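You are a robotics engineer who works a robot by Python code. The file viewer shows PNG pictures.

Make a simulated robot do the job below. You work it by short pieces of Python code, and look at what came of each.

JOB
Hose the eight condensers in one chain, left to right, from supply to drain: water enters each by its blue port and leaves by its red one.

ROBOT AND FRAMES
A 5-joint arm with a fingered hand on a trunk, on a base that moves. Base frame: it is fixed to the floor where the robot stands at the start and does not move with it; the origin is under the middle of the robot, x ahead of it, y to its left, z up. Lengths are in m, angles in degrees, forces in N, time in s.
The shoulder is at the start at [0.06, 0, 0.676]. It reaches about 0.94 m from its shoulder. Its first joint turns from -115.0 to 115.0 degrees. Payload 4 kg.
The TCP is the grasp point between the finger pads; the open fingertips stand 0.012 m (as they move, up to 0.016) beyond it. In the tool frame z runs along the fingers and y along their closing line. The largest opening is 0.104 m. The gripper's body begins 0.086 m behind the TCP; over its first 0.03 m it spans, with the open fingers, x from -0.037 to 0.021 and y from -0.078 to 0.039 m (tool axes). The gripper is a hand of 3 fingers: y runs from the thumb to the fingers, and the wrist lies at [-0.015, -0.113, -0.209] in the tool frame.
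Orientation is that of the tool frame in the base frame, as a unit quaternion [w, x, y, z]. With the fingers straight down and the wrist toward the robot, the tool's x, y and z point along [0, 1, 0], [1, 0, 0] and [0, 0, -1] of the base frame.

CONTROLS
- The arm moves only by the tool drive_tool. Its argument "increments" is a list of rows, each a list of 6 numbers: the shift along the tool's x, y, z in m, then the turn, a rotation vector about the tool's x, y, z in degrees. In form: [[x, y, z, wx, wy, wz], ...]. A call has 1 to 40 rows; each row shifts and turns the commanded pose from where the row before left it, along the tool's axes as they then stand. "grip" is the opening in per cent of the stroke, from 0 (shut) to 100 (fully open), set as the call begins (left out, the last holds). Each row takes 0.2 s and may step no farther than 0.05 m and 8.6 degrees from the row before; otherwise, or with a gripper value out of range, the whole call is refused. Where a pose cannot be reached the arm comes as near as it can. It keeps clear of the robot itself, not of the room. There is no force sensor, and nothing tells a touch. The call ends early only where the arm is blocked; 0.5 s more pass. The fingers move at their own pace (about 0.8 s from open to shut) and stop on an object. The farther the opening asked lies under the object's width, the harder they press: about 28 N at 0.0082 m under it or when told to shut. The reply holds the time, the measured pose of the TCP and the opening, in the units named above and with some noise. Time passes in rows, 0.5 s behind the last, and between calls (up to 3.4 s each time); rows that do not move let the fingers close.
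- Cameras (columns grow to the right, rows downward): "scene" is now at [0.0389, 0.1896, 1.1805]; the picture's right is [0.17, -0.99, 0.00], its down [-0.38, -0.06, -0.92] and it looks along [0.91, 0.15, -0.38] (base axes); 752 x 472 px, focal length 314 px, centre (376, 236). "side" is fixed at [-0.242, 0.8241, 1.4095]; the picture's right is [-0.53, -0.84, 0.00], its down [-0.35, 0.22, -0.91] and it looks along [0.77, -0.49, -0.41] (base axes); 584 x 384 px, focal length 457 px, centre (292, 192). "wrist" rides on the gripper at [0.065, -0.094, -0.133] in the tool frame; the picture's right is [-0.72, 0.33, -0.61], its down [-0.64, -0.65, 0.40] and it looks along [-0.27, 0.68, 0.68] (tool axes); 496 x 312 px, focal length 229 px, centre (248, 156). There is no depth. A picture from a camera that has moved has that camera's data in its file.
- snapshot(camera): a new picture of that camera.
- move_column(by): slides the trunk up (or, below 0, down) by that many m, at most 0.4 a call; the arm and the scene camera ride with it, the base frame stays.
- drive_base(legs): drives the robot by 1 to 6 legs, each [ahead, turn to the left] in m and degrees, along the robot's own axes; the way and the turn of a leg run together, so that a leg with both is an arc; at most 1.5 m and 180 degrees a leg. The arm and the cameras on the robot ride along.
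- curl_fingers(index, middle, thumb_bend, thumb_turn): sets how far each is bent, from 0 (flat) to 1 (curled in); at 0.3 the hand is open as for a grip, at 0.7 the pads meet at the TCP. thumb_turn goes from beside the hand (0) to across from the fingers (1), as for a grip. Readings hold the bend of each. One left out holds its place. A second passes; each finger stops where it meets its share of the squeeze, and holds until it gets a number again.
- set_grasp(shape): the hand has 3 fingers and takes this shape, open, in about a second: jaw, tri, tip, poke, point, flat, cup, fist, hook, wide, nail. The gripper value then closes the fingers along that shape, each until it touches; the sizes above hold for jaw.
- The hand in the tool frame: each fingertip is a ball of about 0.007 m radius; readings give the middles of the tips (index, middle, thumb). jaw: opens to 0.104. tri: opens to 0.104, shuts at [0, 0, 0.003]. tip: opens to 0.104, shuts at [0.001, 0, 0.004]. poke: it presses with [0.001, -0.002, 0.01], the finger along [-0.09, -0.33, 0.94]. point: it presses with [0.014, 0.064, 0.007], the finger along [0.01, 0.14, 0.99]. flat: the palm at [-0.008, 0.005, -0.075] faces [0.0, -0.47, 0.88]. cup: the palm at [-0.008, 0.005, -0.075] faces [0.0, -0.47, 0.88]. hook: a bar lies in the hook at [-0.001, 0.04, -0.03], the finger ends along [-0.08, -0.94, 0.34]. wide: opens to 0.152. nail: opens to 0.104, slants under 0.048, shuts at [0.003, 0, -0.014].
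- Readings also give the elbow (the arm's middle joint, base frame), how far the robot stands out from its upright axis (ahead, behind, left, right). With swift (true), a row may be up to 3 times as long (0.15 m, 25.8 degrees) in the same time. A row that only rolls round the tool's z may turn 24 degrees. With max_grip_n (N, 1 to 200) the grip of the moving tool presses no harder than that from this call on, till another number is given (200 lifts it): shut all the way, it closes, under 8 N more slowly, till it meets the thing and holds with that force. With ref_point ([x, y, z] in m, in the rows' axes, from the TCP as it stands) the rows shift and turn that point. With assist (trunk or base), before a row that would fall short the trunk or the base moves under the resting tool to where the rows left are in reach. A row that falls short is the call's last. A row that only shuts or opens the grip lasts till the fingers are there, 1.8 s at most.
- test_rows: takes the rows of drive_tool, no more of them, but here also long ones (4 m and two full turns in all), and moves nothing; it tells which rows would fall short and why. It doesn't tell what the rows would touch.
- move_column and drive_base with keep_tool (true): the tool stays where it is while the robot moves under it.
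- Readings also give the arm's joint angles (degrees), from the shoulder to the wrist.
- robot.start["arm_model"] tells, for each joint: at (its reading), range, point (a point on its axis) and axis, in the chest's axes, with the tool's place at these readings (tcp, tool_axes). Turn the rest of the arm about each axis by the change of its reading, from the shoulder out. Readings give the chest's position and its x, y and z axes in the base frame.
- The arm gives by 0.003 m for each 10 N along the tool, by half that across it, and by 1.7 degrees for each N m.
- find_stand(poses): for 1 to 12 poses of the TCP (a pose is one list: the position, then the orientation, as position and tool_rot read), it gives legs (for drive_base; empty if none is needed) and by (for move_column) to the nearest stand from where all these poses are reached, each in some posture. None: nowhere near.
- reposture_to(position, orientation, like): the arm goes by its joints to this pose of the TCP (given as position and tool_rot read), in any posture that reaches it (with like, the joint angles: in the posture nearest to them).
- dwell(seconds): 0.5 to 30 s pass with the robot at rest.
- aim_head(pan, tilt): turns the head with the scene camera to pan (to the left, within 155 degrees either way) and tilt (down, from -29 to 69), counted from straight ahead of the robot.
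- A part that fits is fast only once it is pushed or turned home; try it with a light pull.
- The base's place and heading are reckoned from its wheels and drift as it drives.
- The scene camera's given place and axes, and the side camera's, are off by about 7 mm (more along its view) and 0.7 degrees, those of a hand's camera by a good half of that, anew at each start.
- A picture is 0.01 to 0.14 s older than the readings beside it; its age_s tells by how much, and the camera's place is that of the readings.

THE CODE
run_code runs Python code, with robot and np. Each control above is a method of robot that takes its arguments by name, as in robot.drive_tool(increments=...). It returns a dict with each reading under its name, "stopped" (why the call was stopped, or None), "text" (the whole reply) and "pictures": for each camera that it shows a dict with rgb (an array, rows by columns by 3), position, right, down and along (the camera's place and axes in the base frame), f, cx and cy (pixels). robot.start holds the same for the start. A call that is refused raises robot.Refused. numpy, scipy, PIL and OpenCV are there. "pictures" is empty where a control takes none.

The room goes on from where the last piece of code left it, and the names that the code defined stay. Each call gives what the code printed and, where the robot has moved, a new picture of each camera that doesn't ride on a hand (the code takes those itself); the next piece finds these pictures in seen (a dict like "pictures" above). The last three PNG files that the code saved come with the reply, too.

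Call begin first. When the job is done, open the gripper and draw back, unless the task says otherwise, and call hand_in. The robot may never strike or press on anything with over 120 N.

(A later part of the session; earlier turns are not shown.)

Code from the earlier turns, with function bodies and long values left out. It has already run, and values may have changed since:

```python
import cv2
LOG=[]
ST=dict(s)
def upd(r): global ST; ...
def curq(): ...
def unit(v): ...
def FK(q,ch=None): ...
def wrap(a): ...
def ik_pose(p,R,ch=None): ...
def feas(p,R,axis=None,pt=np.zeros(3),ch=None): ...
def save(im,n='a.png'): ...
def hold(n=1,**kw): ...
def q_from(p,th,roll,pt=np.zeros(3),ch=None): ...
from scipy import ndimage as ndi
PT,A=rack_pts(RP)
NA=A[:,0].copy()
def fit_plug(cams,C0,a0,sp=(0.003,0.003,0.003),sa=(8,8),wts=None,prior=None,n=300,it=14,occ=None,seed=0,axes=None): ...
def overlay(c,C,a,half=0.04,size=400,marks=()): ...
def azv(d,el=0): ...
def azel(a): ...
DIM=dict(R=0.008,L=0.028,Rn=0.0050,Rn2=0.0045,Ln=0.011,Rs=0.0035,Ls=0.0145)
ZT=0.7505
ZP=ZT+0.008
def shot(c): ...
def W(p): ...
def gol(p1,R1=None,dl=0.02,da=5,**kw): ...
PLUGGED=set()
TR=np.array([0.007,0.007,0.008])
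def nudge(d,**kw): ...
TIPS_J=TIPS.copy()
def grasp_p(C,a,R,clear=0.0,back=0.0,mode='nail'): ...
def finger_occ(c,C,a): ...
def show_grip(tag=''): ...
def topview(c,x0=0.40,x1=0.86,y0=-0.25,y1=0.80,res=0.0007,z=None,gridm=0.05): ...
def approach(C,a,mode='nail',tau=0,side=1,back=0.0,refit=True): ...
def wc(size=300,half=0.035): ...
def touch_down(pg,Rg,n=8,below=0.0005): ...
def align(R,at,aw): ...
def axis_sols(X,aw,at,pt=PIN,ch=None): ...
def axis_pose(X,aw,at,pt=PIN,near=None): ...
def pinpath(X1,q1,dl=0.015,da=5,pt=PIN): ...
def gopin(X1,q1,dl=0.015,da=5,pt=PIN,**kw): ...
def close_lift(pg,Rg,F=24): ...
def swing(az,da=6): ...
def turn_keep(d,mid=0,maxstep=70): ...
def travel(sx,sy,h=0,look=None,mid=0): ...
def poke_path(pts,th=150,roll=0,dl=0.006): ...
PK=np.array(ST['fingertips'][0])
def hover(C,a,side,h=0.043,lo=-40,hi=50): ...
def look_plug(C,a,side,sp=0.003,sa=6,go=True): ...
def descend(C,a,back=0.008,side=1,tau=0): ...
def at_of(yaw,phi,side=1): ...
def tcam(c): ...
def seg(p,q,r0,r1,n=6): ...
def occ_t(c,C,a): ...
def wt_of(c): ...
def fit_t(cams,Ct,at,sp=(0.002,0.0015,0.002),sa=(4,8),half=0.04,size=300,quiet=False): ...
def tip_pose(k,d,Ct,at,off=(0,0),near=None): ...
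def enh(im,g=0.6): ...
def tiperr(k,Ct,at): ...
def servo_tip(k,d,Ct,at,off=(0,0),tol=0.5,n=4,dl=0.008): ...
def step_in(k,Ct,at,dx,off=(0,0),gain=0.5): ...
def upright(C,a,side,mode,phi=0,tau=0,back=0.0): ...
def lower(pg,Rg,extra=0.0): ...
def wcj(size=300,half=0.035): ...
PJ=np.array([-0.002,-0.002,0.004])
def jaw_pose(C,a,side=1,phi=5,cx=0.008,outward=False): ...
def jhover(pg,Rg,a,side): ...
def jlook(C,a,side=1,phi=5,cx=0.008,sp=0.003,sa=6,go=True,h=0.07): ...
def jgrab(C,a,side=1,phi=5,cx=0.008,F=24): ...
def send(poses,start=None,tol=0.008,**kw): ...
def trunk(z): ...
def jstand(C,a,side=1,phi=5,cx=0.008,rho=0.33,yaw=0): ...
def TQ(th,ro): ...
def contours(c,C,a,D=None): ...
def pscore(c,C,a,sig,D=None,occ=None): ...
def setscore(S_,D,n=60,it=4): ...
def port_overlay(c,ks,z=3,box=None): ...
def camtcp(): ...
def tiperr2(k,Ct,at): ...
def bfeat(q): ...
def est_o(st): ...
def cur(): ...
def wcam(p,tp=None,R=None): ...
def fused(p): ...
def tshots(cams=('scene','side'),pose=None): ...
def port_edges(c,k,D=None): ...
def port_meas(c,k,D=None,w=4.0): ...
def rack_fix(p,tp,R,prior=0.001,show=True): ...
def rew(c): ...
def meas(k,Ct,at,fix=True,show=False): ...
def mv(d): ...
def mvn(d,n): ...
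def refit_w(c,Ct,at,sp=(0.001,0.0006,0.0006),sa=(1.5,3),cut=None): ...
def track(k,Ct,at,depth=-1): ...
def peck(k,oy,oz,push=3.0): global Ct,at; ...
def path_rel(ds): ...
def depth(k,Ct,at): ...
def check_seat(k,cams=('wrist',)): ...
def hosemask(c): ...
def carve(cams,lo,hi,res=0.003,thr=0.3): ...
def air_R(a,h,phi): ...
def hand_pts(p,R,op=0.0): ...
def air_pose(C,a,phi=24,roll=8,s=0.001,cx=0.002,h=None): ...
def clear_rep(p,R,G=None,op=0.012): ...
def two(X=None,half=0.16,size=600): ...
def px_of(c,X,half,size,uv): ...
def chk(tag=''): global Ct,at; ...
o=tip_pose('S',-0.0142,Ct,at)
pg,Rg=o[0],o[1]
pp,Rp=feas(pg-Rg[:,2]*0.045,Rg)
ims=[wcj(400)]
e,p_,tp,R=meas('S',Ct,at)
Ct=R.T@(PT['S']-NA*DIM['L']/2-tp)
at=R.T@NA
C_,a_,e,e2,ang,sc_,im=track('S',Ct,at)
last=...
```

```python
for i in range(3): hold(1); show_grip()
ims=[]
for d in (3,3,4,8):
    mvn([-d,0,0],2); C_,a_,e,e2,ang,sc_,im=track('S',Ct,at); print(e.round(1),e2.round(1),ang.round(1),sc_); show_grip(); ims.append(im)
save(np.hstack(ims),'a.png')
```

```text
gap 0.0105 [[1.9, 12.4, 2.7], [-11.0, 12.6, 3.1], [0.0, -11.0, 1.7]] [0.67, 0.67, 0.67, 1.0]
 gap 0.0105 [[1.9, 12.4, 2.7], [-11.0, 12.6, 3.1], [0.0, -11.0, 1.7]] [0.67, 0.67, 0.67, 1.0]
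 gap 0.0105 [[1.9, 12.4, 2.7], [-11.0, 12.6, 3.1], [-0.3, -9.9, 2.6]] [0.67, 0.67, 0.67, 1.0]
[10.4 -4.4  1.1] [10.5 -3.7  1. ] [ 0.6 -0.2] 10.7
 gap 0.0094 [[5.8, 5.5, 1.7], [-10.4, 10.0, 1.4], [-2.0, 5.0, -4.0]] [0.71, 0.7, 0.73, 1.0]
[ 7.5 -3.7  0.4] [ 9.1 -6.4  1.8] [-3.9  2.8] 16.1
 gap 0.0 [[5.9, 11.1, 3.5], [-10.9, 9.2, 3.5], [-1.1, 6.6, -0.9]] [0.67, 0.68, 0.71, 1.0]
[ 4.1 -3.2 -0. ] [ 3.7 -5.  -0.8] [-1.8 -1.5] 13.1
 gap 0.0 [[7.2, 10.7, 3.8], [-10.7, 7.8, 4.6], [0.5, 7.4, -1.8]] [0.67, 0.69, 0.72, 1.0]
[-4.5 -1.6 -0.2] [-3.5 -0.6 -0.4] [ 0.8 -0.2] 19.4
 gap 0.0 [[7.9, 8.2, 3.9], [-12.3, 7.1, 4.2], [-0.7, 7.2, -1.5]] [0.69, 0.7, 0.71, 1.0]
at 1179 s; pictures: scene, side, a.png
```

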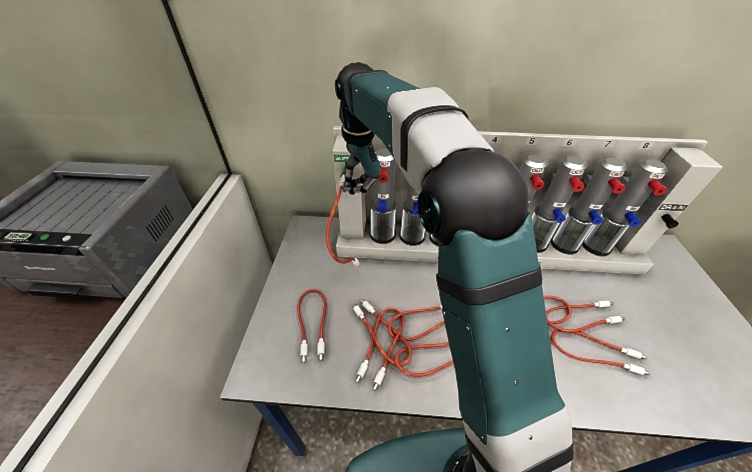

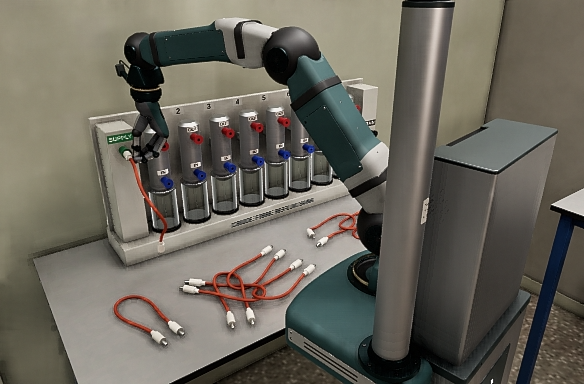

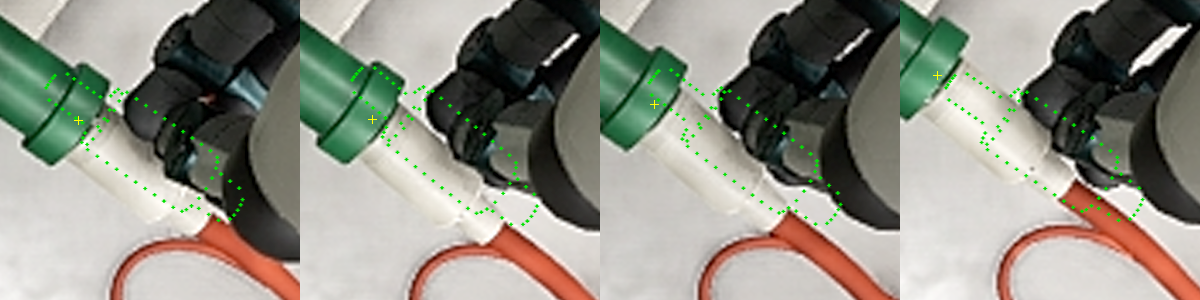

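```python
hold(2,grip=30); gol(pp,Rp,dl=0.012); hold(1); im=check_seat('S')
Ct=np.array([0.0015,-0.0005,0.0015]); at=at_of(0,3)
o=tip_pose('S',-0.0142,Ct,at); pg,Rg=o[0],o[1]; print(o[2])
gol(pg,Rg,dl=0.008); hold(1)
for i in range(4):
    e=meas('S',Ct,at)[0]-[14.2,0,0]; print(e.round(2))
    if np.abs(e).max()<0.4: break
    mv(-e*0.8)
ims=[wcj(400)]
hold(1,grip=0,max_grip_n=24)
for i in range(4): hold(1); show_grip('shut')
ims.append(wcj(400))
e,p_,tp,R=meas('S',Ct,at); print(e.round(2))
Ct=R.T@(PT['S']-NA*DIM['L']/2-tp); at=R.T@NA; print((Ct*1000).round(1),np.degrees([np.arcsin(at[1]),np.arctan2(at[2],at[0])]))
save(np.hstack(ims+[im[:,:400]]),'a.png')
```

```text
S gap to face -2.0 mm [ 2.   0.2 -0.2] [13.8]
[-13.1417  35.8577  58.437   83.0835 115.8223]
[-1.01  1.07 -0.39]
[-0.13  0.18  0.45]
[ 0.06 -0.74  0.26]
[ 0.08  0.23 -0.53]
shut gap 0.0091 [[6.8, 13.0, 4.8], [-11.1, 12.4, 4.0], [0.1, -12.1, 3.6]] [0.66, 0.65, 0.67, 1.0]
shut gap 0.0091 [[6.8, 13.0, 4.8], [-11.1, 12.4, 4.0], [0.1, -12.1, 3.6]] [0.66, 0.65, 0.67, 1.0]
shut gap 0.0091 [[6.8, 13.0, 4.8], [-11.1, 12.4, 4.0], [0.1, -12.1, 3.6]] [0.66, 0.65, 0.67, 1.0]
shut gap 0.0091 [[6.8, 13.0, 4.8], [-11.1, 12.4, 4.0], [0.1, -12.1, 3.6]] [0.66, 0.65, 0.67, 1.0]
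[14.34 -0.11  0.14]
[ 1.4 -0.5  1.6] [-0.05    3.1024]
at 1189 s; pictures: scene, side, a.png
```

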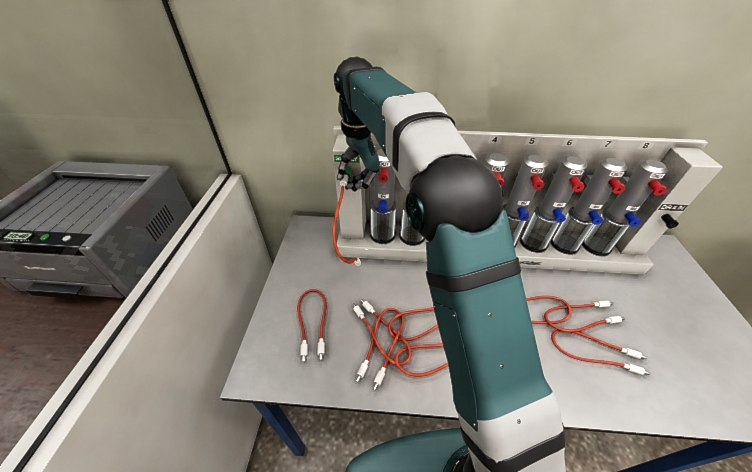

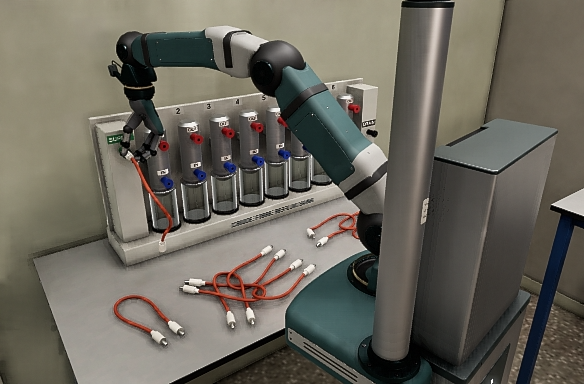

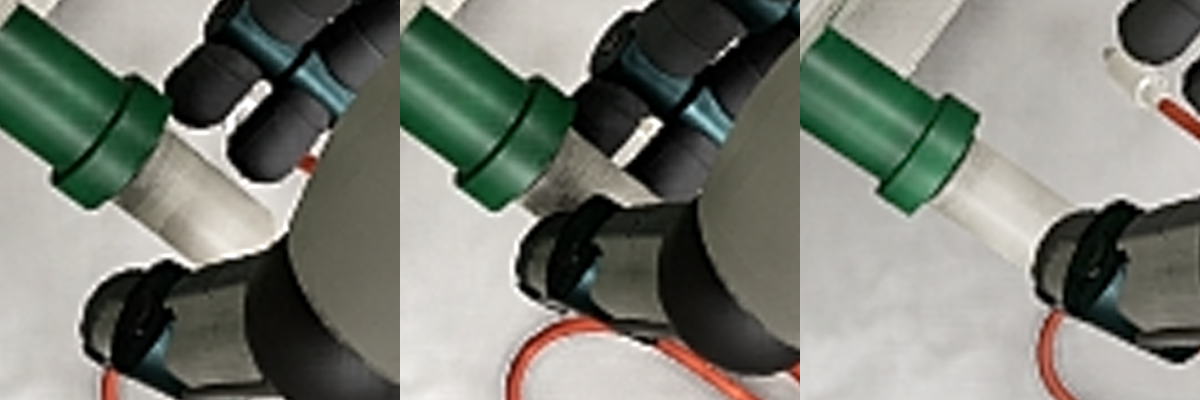

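```python
ims=[]
for d in (2,2,2,3,4,6):
    mvn([-d,0,0],2); C_,a_,e,e2,ang,sc_,im=track('S',Ct,at); print(e.round(1),e2.round(1),ang.round(1),sc_); show_grip(); ims.append(im)
    if ST['finger_gap']<0.003: break
save(np.hstack(ims),'a.png')
```

```text
[13.8 -0.   0.2] [13.2 -0.1  0.7] [-1.   0.6] 19.4
 gap 0.0091 [[6.8, 13.0, 4.8], [-11.1, 12.4, 4.0], [0.7, -12.0, 2.7]] [0.66, 0.65, 0.67, 1.0]
[13.4  0.   0.1] [14.3  0.5 -0.1] [0.2 0.3] 16.9
 gap 0.0091 [[6.8, 13.0, 4.8], [-11.1, 12.4, 4.0], [0.7, -12.0, 2.7]] [0.66, 0.65, 0.67, 1.0]
[12.7  0.2  0.5] [12.7  0.3  0.7] [-0.7  0.7] 18.2
 gap 0.009 [[6.8, 13.0, 4.8], [-11.1, 12.4, 4.0], [0.7, -12.0, 2.7]] [0.66, 0.65, 0.67, 1.0]
[6.  0.3 0. ] [4.7 0.  1. ] [-1.3  1.1] 36.1
 gap 0.0085 [[5.6, 13.8, 4.3], [-11.1, 12.4, 4.0], [0.2, -12.3, 3.4]] [0.66, 0.65, 0.67, 1.0]
[0.7 0.2 0.9] [-1.  -0.3  3.8] [-1.6  4.2] 39.7
 gap 0.0084 [[5.6, 13.8, 4.3], [-11.3, 12.4, 4.8], [-0.5, -11.9, 3.3]] [0.66, 0.65, 0.67, 1.0]
[-4.8  0.2  1.5] [-6.9 -0.5  4.5] [-2.6  4.3] 42.2
 gap 0.0084 [[6.1, 11.9, 4.2], [-11.3, 12.4, 4.8], [-0.5, -11.9, 3.3]] [0.66, 0.65, 0.67, 1.0]
at 1194 s; pictures: scene, side, a.png
```

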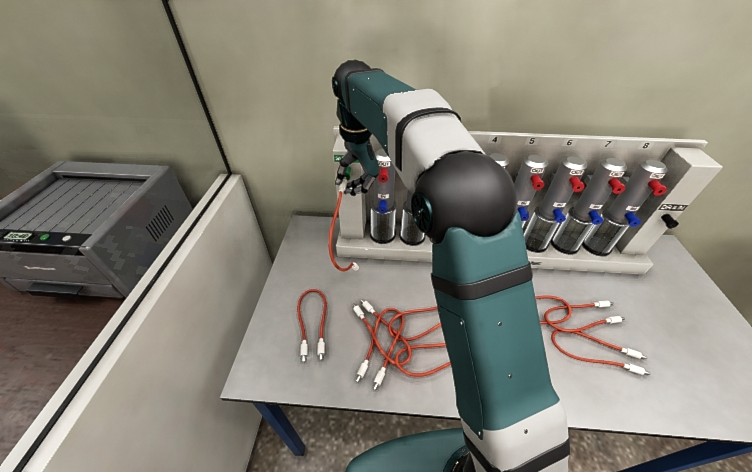

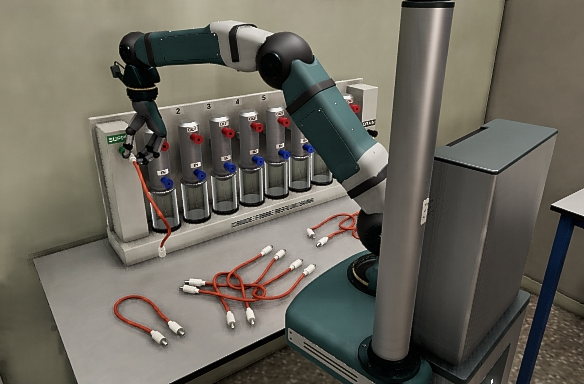

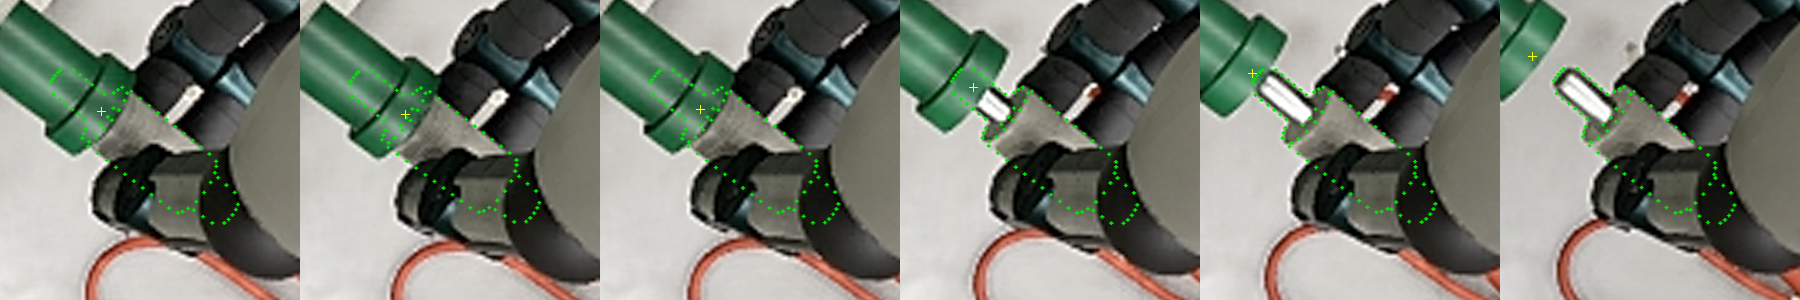

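```python
PLUGGED.discard('S')
Ct,at=C_,a_; print(Ct,at)
mvn([-20,0,0],2)
o=tip_pose('B1',0.03,Ct,at); print(o[2],clear_rep(o[0],o[1]))
X0=cur()[0]
gopin([0.755,0.70,1.02],TQ(170,115),pt=PJ,dl=0.015); ims=[chk('a')]
gopin([0.745,0.70,0.90],TQ(168,115),pt=PJ,dl=0.012); ims.append(chk('b'))
save(np.hstack(ims),'a.png'); save(two([0.74,0.66,0.82],0.16,500),'b.png')
```

```text
[-0.0006 -0.0015  0.001 ] [ 0.9995 -0.0118 -0.0309]
[ -5.693   28.4267  86.279   67.1845 106.0265] table 177 rack -36
a C [ 0.5 -2.2  1.4] yaw,phi [-0.6 -8.2] tip [28.2 -2.5 -2.6] 44.4 gap 0.0092 [0.67, 0.66, 0.67, 1.0]
b C [ 0.9 -2.1  1.8] yaw,phi [ 1.2 -8.1] tip [28.7 -1.5 -2.1] 40.9 gap 0.0088 [0.67, 0.66, 0.67, 1.0]
at 1204 s; pictures: scene, side, a.png, b.png
```

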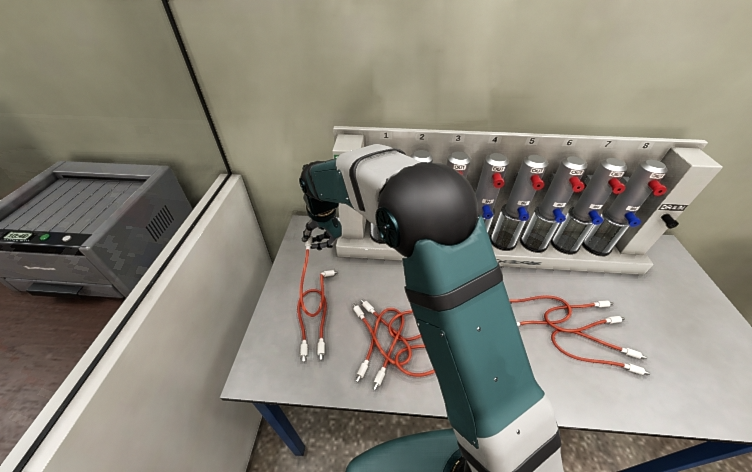

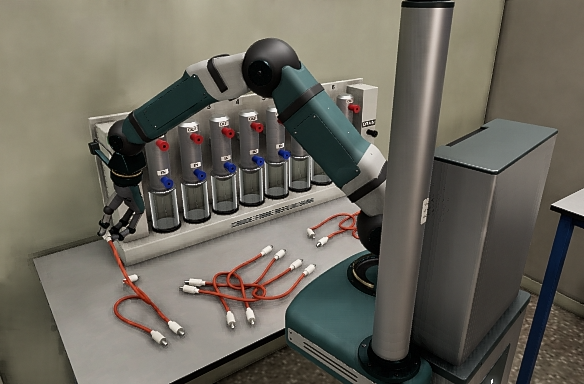

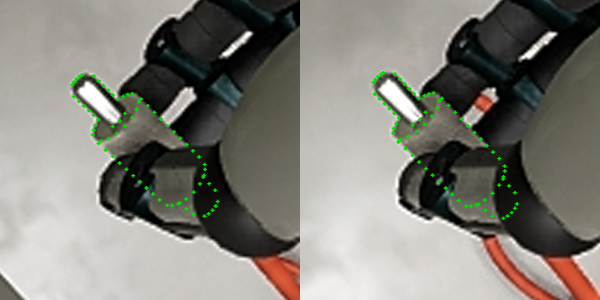

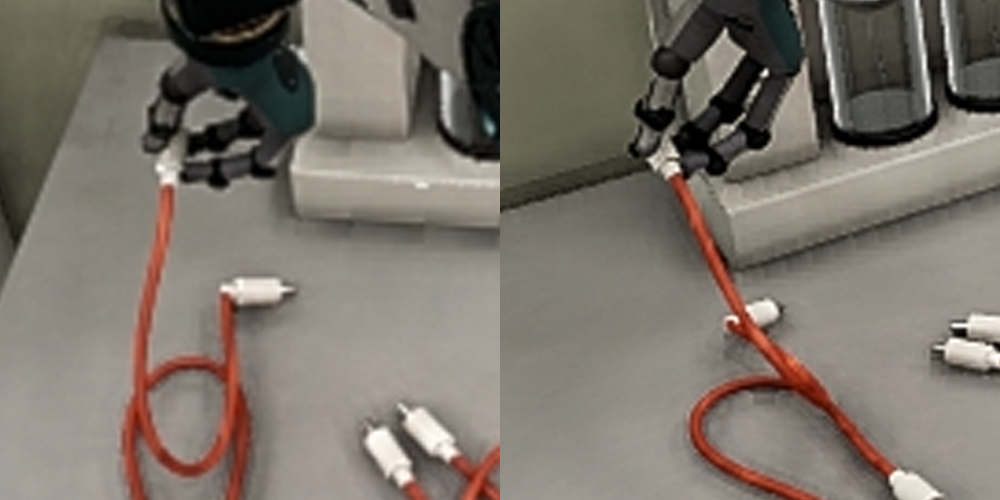

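```python
cs=tshots(); C3,a3,im2=fit_t(cs,Ct,at); show_grip()
gopin([0.70,0.66,0.93],TQ(168,110),pt=PJ,dl=0.012); t1=two([0.72,0.60,0.82],0.16,400)
gopin([0.71,0.48,0.94],TQ(172,105),pt=PJ,dl=0.015); t2=two([0.72,0.56,0.82],0.16,400); im2.append(chk('c'))
save(np.hstack(im2),'a.png'); save(np.vstack([t1,t2]),'b.png')
```

```text
in hand C [-0.  -0.4  4. ] yaw,phi [ 3.1 -9. ] tip [27.6  1.2 -0.4] [33.9, 31.2, 50.0]
 gap 0.0088 [[8.9, 11.8, 2.5], [-11.1, 12.1, 4.1], [1.4, -12.1, 2.6]] [0.67, 0.66, 0.67, 1.0]
c C [ 0.  -2.9  1.8] yaw,phi [  3.3 -12.7] tip [27.3 -1.3 -4.4] 43.9 gap 0.0086 [0.67, 0.66, 0.67, 1.0]
at 1210 s; pictures: scene, side, a.png, b.png
```

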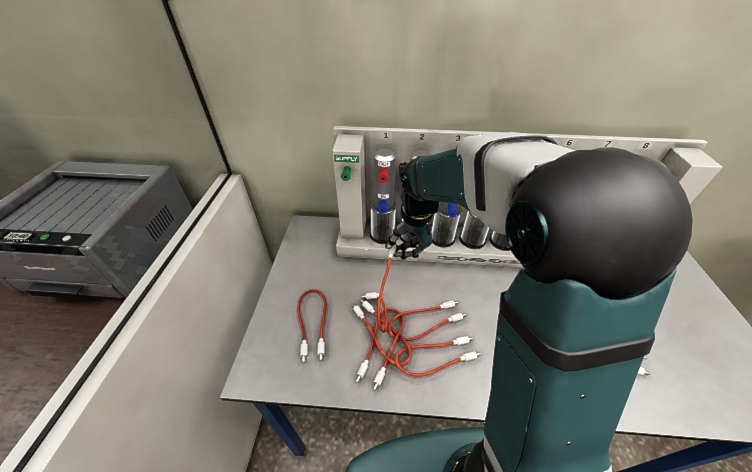

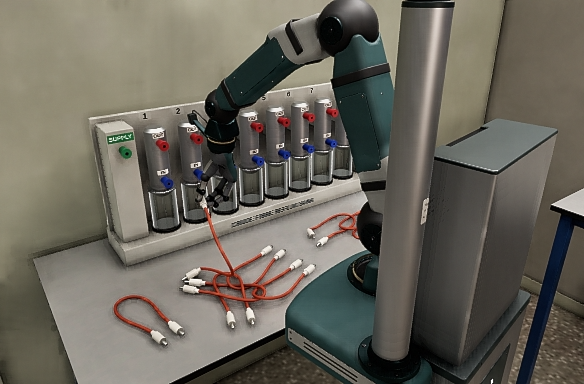

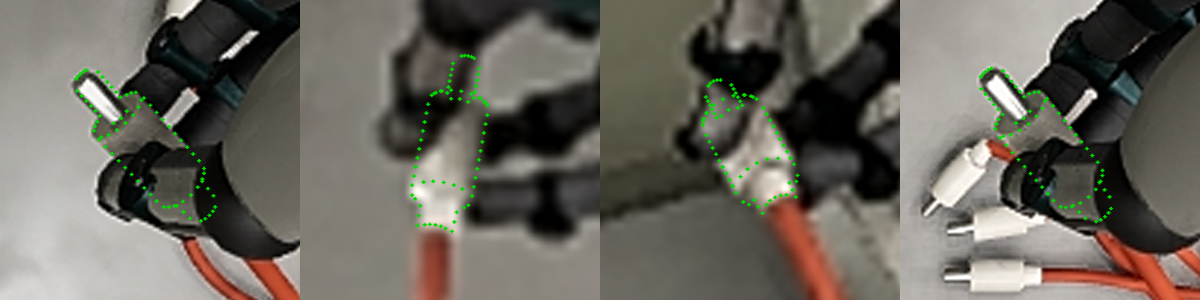

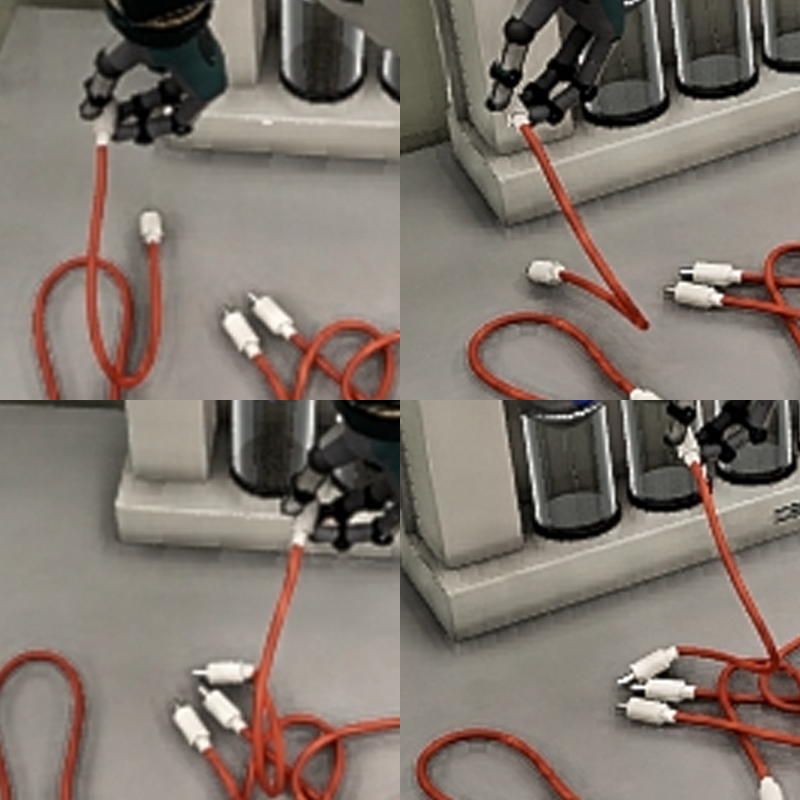

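```python
Cd=np.array([0.755,0.44,ZP])
d,pg,Rg,qg=jaw_pose(Cd,azv(105),1,0,0.0); print(d,qg,clear_rep(pg,Rg))
ph,Rh=feas(pg+[0,0,0.10],Rg)
gopin(ph+Rh@PJ,ik_pose(ph,Rh)[0],pt=PJ,dl=0.015,da=7)
gol(pg+[0,0,0.02],Rg,dl=0.012); im=chk('low')
lower(pg+[0,0,0.0005],Rg); hold(2,grip=25); hold(2)
gol(pg+[0,0,0.03],Rg,dl=0.012)
save(np.hstack([im,wcj(300,0.05)]),'a.png'); save(topview(W(shot('side')),0.45,0.86,0.2,0.75),'b.png')
```

```text
-0.33435871971580067 [ -0.4018  33.1502 124.1913 -14.3465   0.0186] table -0 rack 30
low C [ 0.7 -2.2  1.5] yaw,phi [  3.1 -12.5] tip [28.1 -0.7 -4.5] 7.5 gap 0.0001 [0.7, 0.71, 0.7, 1.0]
down [0.899  0.1782 0.3122] tips [ 8.9127  9.2075 10.0125]
at 1223 s; pictures: scene, side, a.png, b.png
```

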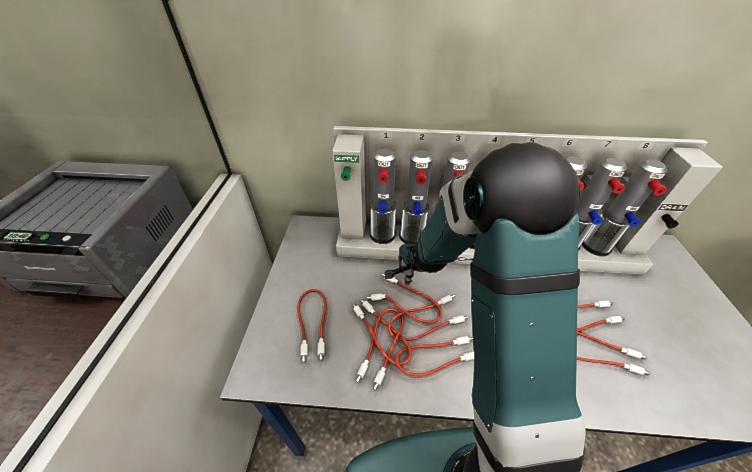

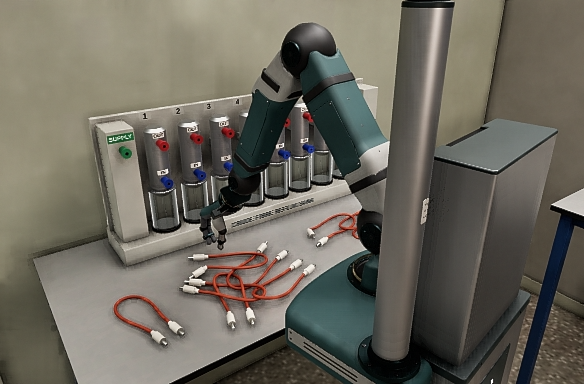

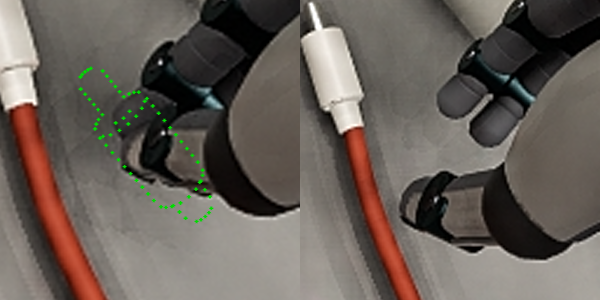

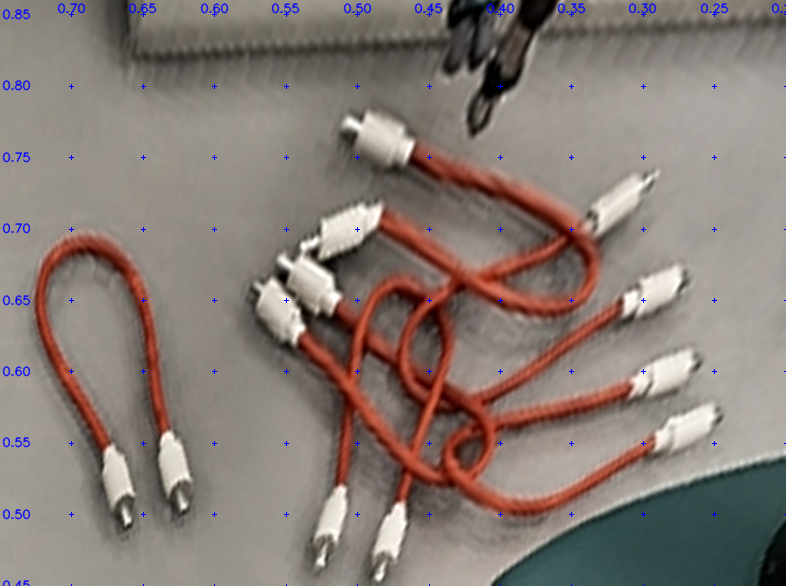

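```python
print(TIPS_J,TR)
gopin([0.74,0.42,0.83],TQ(150,0),pt=PJ,dl=0.015); hold(1)
cw=W(shot('wrist')); cD=W(shot('side'))
C1,a1,s1=fit_plug([cw,cD],np.array([0.765,0.485,ZP]),azv(68),sp=(0.004,0.004,0.001),sa=(8,3),wts=[1,0.4]); print(C1,azel(a1),s1)
C2,a2,s2=fit_plug([cw,cD],np.array([0.70,0.505,ZP+0.002]),azv(118),sp=(0.004,0.004,0.003),sa=(8,8),wts=[1,0.4]); print(C2,azel(a2),s2)
save(np.hstack([overlay(cw,C1,a1,0.05,400),overlay(cw,C2,a2,0.05,400),overlay(cD,C2,a2,0.05,400)]),'a.png')
for ph in (-5,0,5,10):
    d,pg,Rg,qg=jaw_pose(C1,a1,1,ph,0.008); print(ph,round(d+azel(a1)[0],1),qg.round(1))
r_=FK(TQ(180,0))[1].T@[0,0,-1]; print('roll axis',r_)
```

```text
[[ 0.0055  0.015   0.0046]
 [-0.0113  0.015   0.0041]
 [ 0.0003 -0.016   0.0026]] [0.007 0.007 0.008]
[0.7698 0.4813 0.7589] [63.4 -1.8] [68.4, 59.1]
[0.6908 0.5139 0.7629] [98.9 -9.3] [44.9, 58.1]
-5 115.4 [ -4.4  35.  119.  -10.   -8.5]
0 108.0 [ -3.7  35.1 119.9 -12.    0. ]
5 101.0 [ -3.2  35.  121.4 -15.    8. ]
10 94.6 [ -2.7  35.1 123.2 -18.8  15.5]
roll axis [0.     0.6018 0.7987]
at 1226 s; pictures: scene, side, a.png
```

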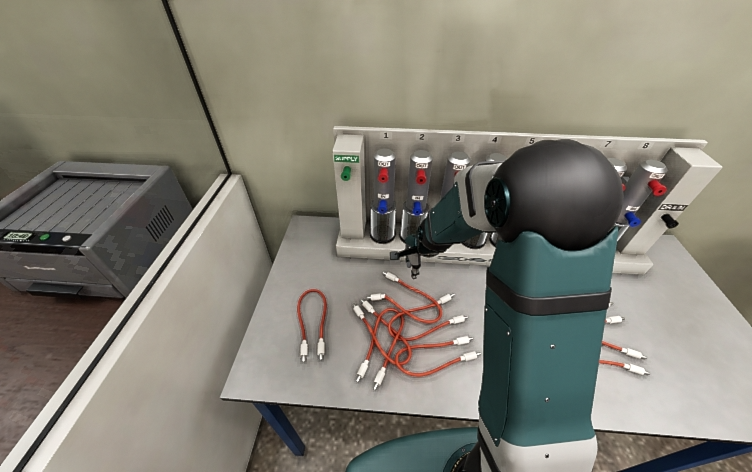

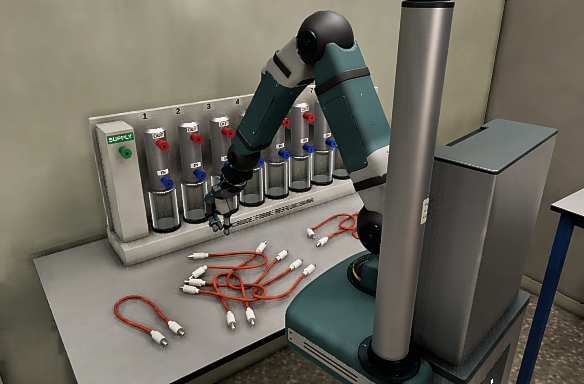

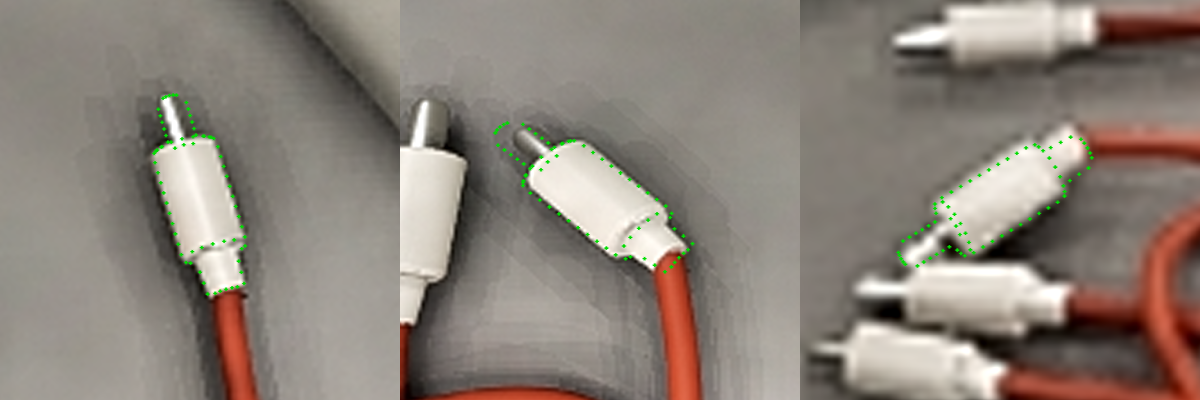

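```python
NK=DIM['L']/2+0.0108
def sweep(C,a,az1,L=0.032,th=150,roll=0,pre=0.008,over=0):
    az0=azel(a)[0]; dz=wrap(az1-az0); sg=np.sign(dz); N=C-a*NK; N[2]=ZT+0.0085
    def P(az,ex=0): return N+azv(az)*L-sg*azv(az+90)*(0.0149+ex)
    pts=[P(az0,pre)+[0,0,0.03],P(az0,pre)]+[P(az0+dz*t) for t in np.linspace(0,1,int(abs(dz)/10)+2)]
    pts+=[P(az1,0.004),P(az1,0.004)+[0,0,0.035]]
    q,x=q_from(pts[0]+[0,0,0.02],th,roll,PK)
    upd(robot.set_grasp(shape='poke')); gopin(pts[0]+[0,0,0.02],q,pt=PK,dl=0.02,da=8)
    poke_path(pts,th,roll,0.006)
    upd(robot.set_grasp(shape='jaw')); hold(1,grip=25)
    return N+azv(az1)*NK-[0,0,0.0005],azv(az1)
print(PK)
C,a=sweep(np.array([C1[0],C1[1],ZP]),azv(63.4),100)
C,a,im,s=jlook(C,a,1,6,0.008,sp=0.005,sa=12,go=False)
save(im,'a.png')
```

```text
[ 0.0034 -0.0003  0.0027]
refit [0.7555 0.4842 0.7585] [100.8   0.1] [66.3]
at 1238 s; pictures: scene, side, a.png
```

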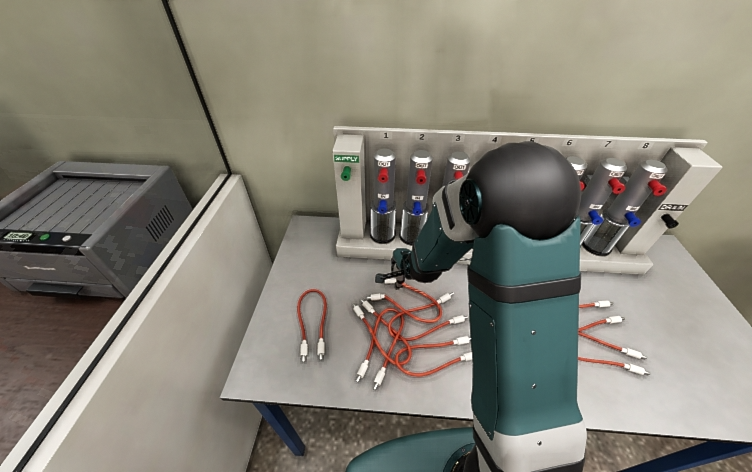

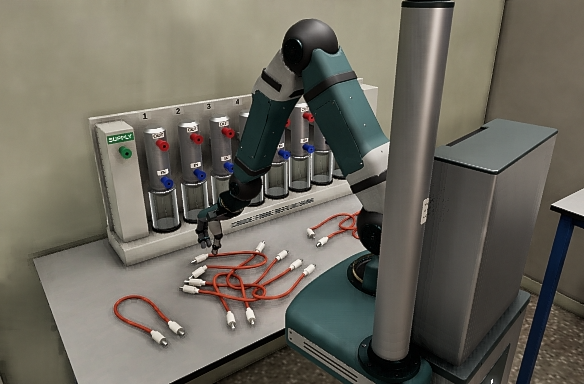

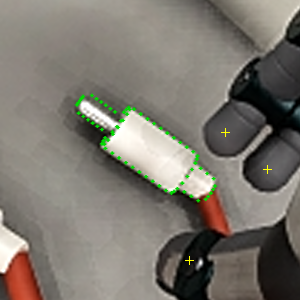

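```python
d,pg,Rg,qg=jaw_pose(C,a,1,6,0.008); print('yaw off %.1f'%d,qg)
gol(pg+[0,0,0.025],Rg); lower(pg,Rg,0.0003); ims=[wcj()]
hold(1,grip=20,max_grip_n=24); show_grip('pre')
upd(robot.curl_fingers(index=0.8,middle=0.8,thumb_bend=0.8)); show_grip('curl'); ims.append(wcj())
hold(3); show_grip()
tp,R=cur(); Ct=R.T@(C-tp); at=R.T@a; print(Ct,at)
ims.append(chk('table'))
gol(pg+[0,0,0.03],Rg,dl=0.008); hold(2); show_grip('up'); ims.append(chk('up'))
save(np.hstack(ims),'a.png')
```

```text
yaw off -0.5 [ -3.6732  34.4326 123.3633 -16.6919   9.5846]
down [-0.4812  0.0244  0.0647] tips [8.8034 6.838  8.7782]
pre gap 0.019 [[6.3, 17.0, 4.0], [-11.9, 16.7, 4.5], [-0.2, -17.6, 2.9]] [0.62, 0.62, 0.63, 1.0]
curl gap 0.0093 [[6.6, 11.9, 2.5], [-9.2, 7.9, 0.4], [4.1, -11.8, 3.4]] [0.67, 0.71, 0.67, 1.0]
 gap 0.0093 [[6.6, 11.9, 2.5], [-9.2, 7.9, 0.4], [4.1, -11.8, 3.4]] [0.67, 0.71, 0.67, 1.0]
[ 0.0078 -0.      0.0048] [ 0.9945 -0.0082  0.1041]
table C [10.6  0.3  6.1] yaw,phi [4.2 5.2] tip [38.5  2.3  8.6] 47.4 gap 0.0093 [0.67, 0.71, 0.67, 1.0]
up gap 0.0092 [[6.6, 11.9, 2.5], [-9.2, 7.9, 0.4], [4.1, -11.8, 3.4]] [0.67, 0.71, 0.67, 1.0]
up C [11.   0.5  6.6] yaw,phi [7.5 7.2] tip [38.6  4.2 10.1] 41.1 gap 0.0092 [0.67, 0.71, 0.67, 1.0]
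at 1246 s; pictures: scene, side, a.png
```

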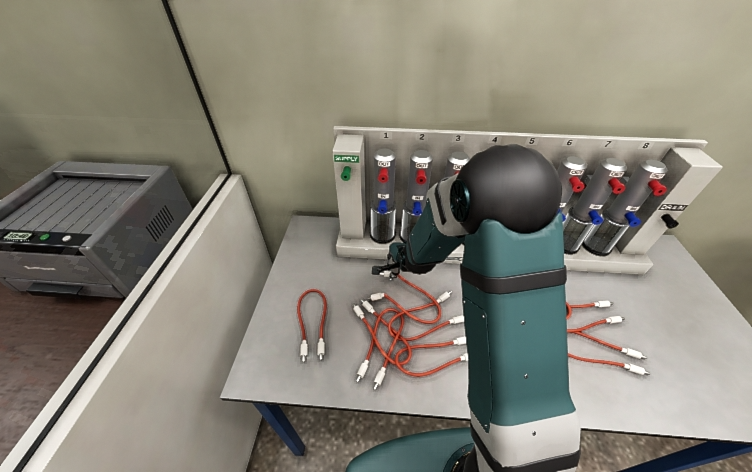

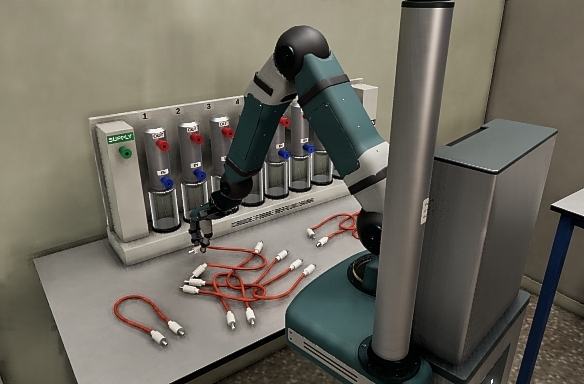

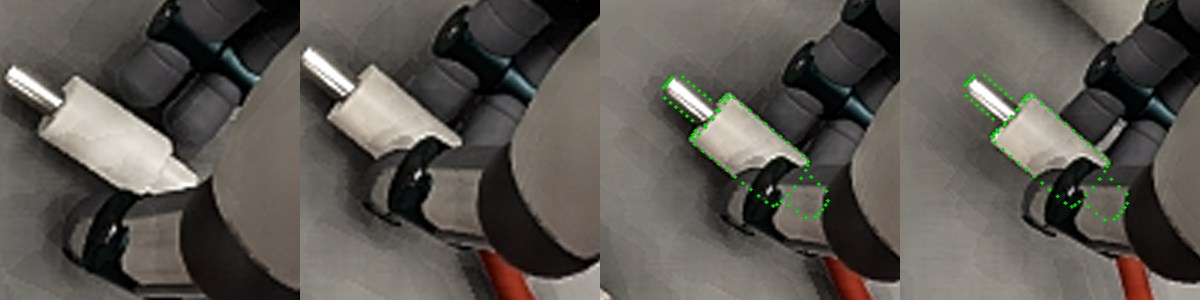

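```python
gopin(cur()[0]+[-0.01,0,0.03],TQ(155,35),pt=PJ,dl=0.01,da=5)
cs=tshots(); Ct,at,im2=fit_t(cs,np.array([0.011,0,0.004]),at_of(4,6),sp=(0.003,0.002,0.002)); show_grip()
for i in range(2):
    path_rel([[0,15,0],[0,-15,0],[0,0,15],[0,0,-10],[-15,0,0],[0,0,0]]); im2.append(chk('jog')); show_grip()
save(np.hstack(im2),'a.png')
```

```text
in hand C [10.8 -0.3  6.2] yaw,phi [9.1 8.3] tip [38.2  4.1 10.2] [35.9, 31.7, 34.4]
 gap 0.0093 [[6.6, 11.9, 2.5], [-8.1, 8.4, -0.2], [4.7, -11.7, 3.5]] [0.67, 0.71, 0.67, 1.0]
jog C [10.6 -0.3  6.3] yaw,phi [10.   8.8] tip [37.9  4.5 10.5] 35.0 gap 0.0092 [0.67, 0.71, 0.67, 1.0]
 gap 0.0092 [[6.6, 11.9, 2.5], [-8.1, 8.4, -0.2], [4.7, -11.7, 3.5]] [0.67, 0.71, 0.67, 1.0]
jog C [10.7 -0.3  6.3] yaw,phi [10.   8.6] tip [38.   4.5 10.5] 34.9 gap 0.0092 [0.67, 0.71, 0.67, 1.0]
 gap 0.0092 [[6.6, 11.9, 2.5], [-8.1, 8.4, -0.2], [4.7, -11.7, 3.5]] [0.67, 0.71, 0.67, 1.0]
at 1251 s; pictures: scene, side, a.png
```

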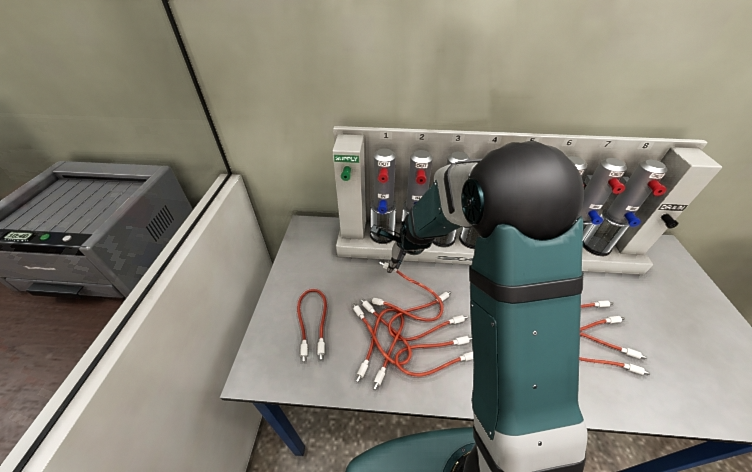

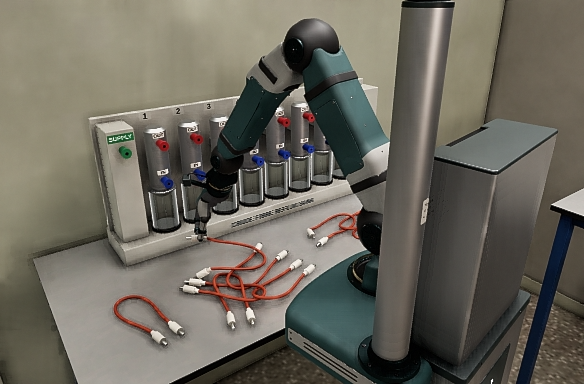

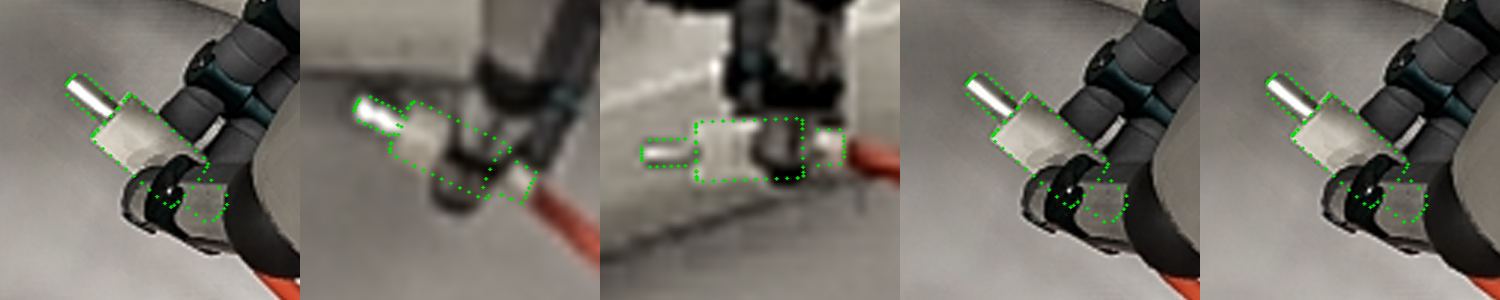

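```python
o=tip_pose('B1',0.04,Ct,at); print(o[2],clear_rep(o[0],o[1]))
gopin(o[0]+o[1]@PJ+[-0.0,0,0],o[2],pt=PJ,dl=0.015,da=6); ims=[chk('pre')]; show_grip()
cs=tshots(); C3,a3,im2=fit_t(cs,Ct,at,sp=(0.001,0.001,0.001),sa=(2,3))
servo_tip('B1',0.012,Ct,at,n=0); hold(1)
C_,a_,e,e2,ang,sc_,im=track('B1',Ct,at); print(e.round(1),e2.round(1),ang.round(1),sc_)
save(np.hstack(ims+im2[1:]+[im]),'a.png'); save(cv2.resize(shot('wrist')['rgb'],None,fx=2,fy=2,interpolation=cv2.INTER_CUBIC),'c.png')
```

```text
[ -6.0514  16.2787 106.4674  43.8248 104.4435] table 176 rack 32
pre C [ 9.9 -0.1  6.2] yaw,phi [10.3  9.7] tip [37.1  4.9 10.9] 36.2 gap 0.0092 [0.67, 0.71, 0.67, 1.0]
 gap 0.0092 [[6.6, 11.9, 2.5], [-8.1, 8.4, -0.2], [4.7, -11.7, 3.5]] [0.67, 0.71, 0.67, 1.0]
in hand C [9.6 0.9 7.1] yaw,phi [8.6 7.4] tip [37.1  5.1 10.7] [37.4, 26.1, 33.0]
[-12.4   0.7   0.2] [-11.8   1.1   0.8] [1.2 0.9] 42.6
at 1257 s; pictures: scene, side, a.png, c.png
```

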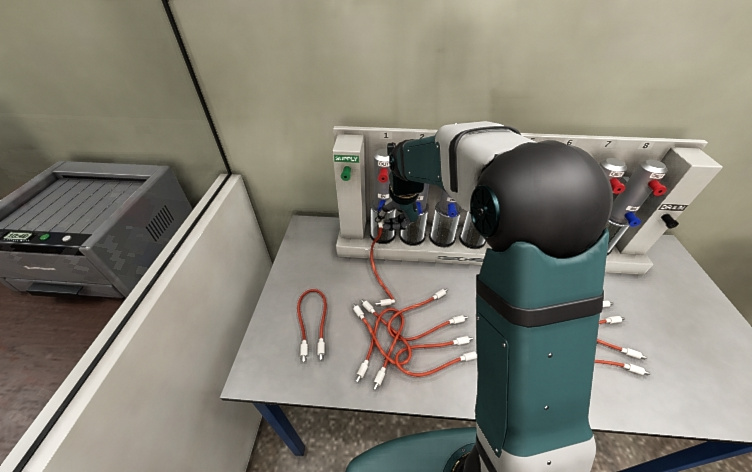

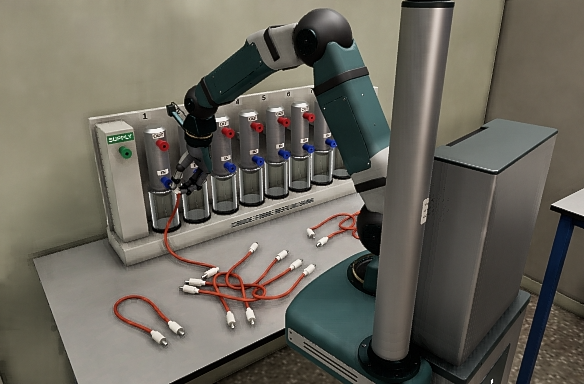

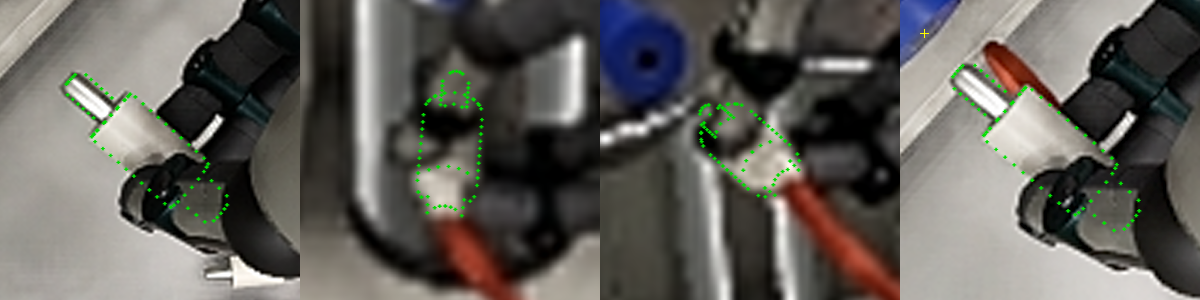

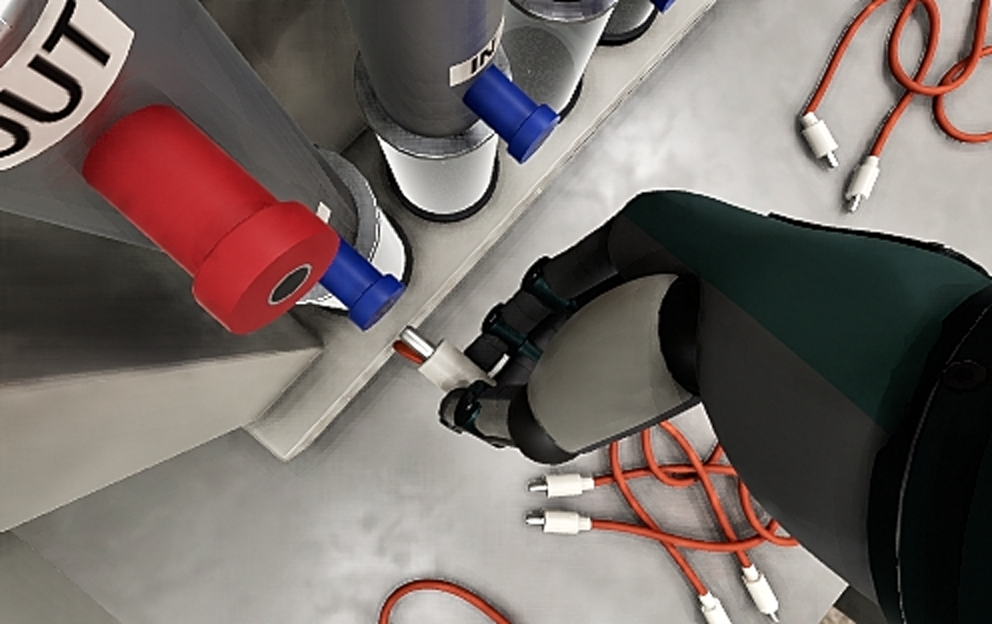

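```python
GY,GZ=np.meshgrid(np.arange(-3,3.01,0.2),np.arange(-5,5.01,0.2),indexing='ij')
HITS=[]
def seek(k,n=12,mu=(0,-0.3),sd=(0.55,1.3),push=1.8,post=None):
    """light pecks at the likeliest place of the hole; returns entered, picture, posterior"""
    global Ct,at
    if post is None: post=np.exp(-0.5*(((GY-mu[0])/sd[0])**2+((GZ-mu[1])/sd[1])**2))+1e-4
    ker=lambda y,z: 0.9/(1+np.exp((np.hypot(GY-y,GZ-z)-0.6)/0.15))
    ims=[]
    C_,a_,e,e2,ang,sc_,im=track(k,Ct,at); Ct,at=C_,a_
    for i in range(n):
        j=np.argmax(ndi.gaussian_filter(post,2.2)); ty,tz=GY.flat[j],GZ.flat[j]
        for it in range(3):
            d=np.array([-2.8,ty,tz])-e2
            if it and abs(d[0])<1.0 and np.hypot(d[1],d[2])<0.4: break
            if it==0 and e2[0]>-1.5: path_rel([[d[0]-(push+0.5)*0.7,0,0],[d[0]-(push+0.5)*0.7,d[1],d[2]]])
            else: mv(d*(1 if it==0 else 0.8))
            C_,a_,e,e2,ang,sc_,im=track(k,Ct,at)
            if sc_>20: Ct,at=(Ct+C_)/2,unit(at+a_)
            e2=(e+e2)/2
        e0=e2.copy(); dd=push-e0[0]; mvn([dd,0,0],2)
        C_,a_,e,e2,ang,sc_,im=track(k,Ct,at); ims.append(im)
        print('peck',(round(ty,1),round(tz,1)),'from',e0.round(1),'rigid',e.round(1),'seen',e2.round(1),ang.round(1),sc_,ST['finger_gap'])
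        if ST['finger_gap']<0.003: return False,ims,post
        if min(e[0],e2[0]+0.3)>0.7:
            HITS.append((k,e0.round(2),e.round(2),curq().round(0))); return True,ims,post
        post=post*(1-ker((e0[1]+e[1])/2,(e0[2]+e[2])/2)); e2=(e+e2)/2
    mvn([-4,0,0],2)
    return False,ims,post
ok,ims,post=seek('B1',8); print(ok)
save(np.hstack(ims[-5:]),'a.png')
```

```text
peck (np.float64(0.0), np.float64(-0.4)) from [-2.3 -1.4  0.5] rigid [-0.8 -0.9  0.1] seen [-0.6 -1.9  1.9] [-0.2  0.6] 43.0 0.0093
peck (np.float64(0.0), np.float64(-0.4)) from [-2.3 -0.9 -0.3] rigid [-0.5 -0.4 -0.5] seen [-0.7 -0.6  0.5] [-0.1  1.4] 44.0 0.0093
peck (np.float64(0.2), np.float64(0.2)) from [-3.3  0.1  0. ] rigid [-0.3  0.1 -0.4] seen [-0.4  0.7 -0.4] [1.  0.5] 43.9 0.0093
peck (np.float64(0.0), np.float64(-1.4)) from [-3.4  0.4 -1.4] rigid [ 1.9 -0.1 -2.5] seen [ 2.2  0.4 -3. ] [0.9 0.9] 46.0 0.0093
True
at 1267 s; pictures: scene, side, a.png
```

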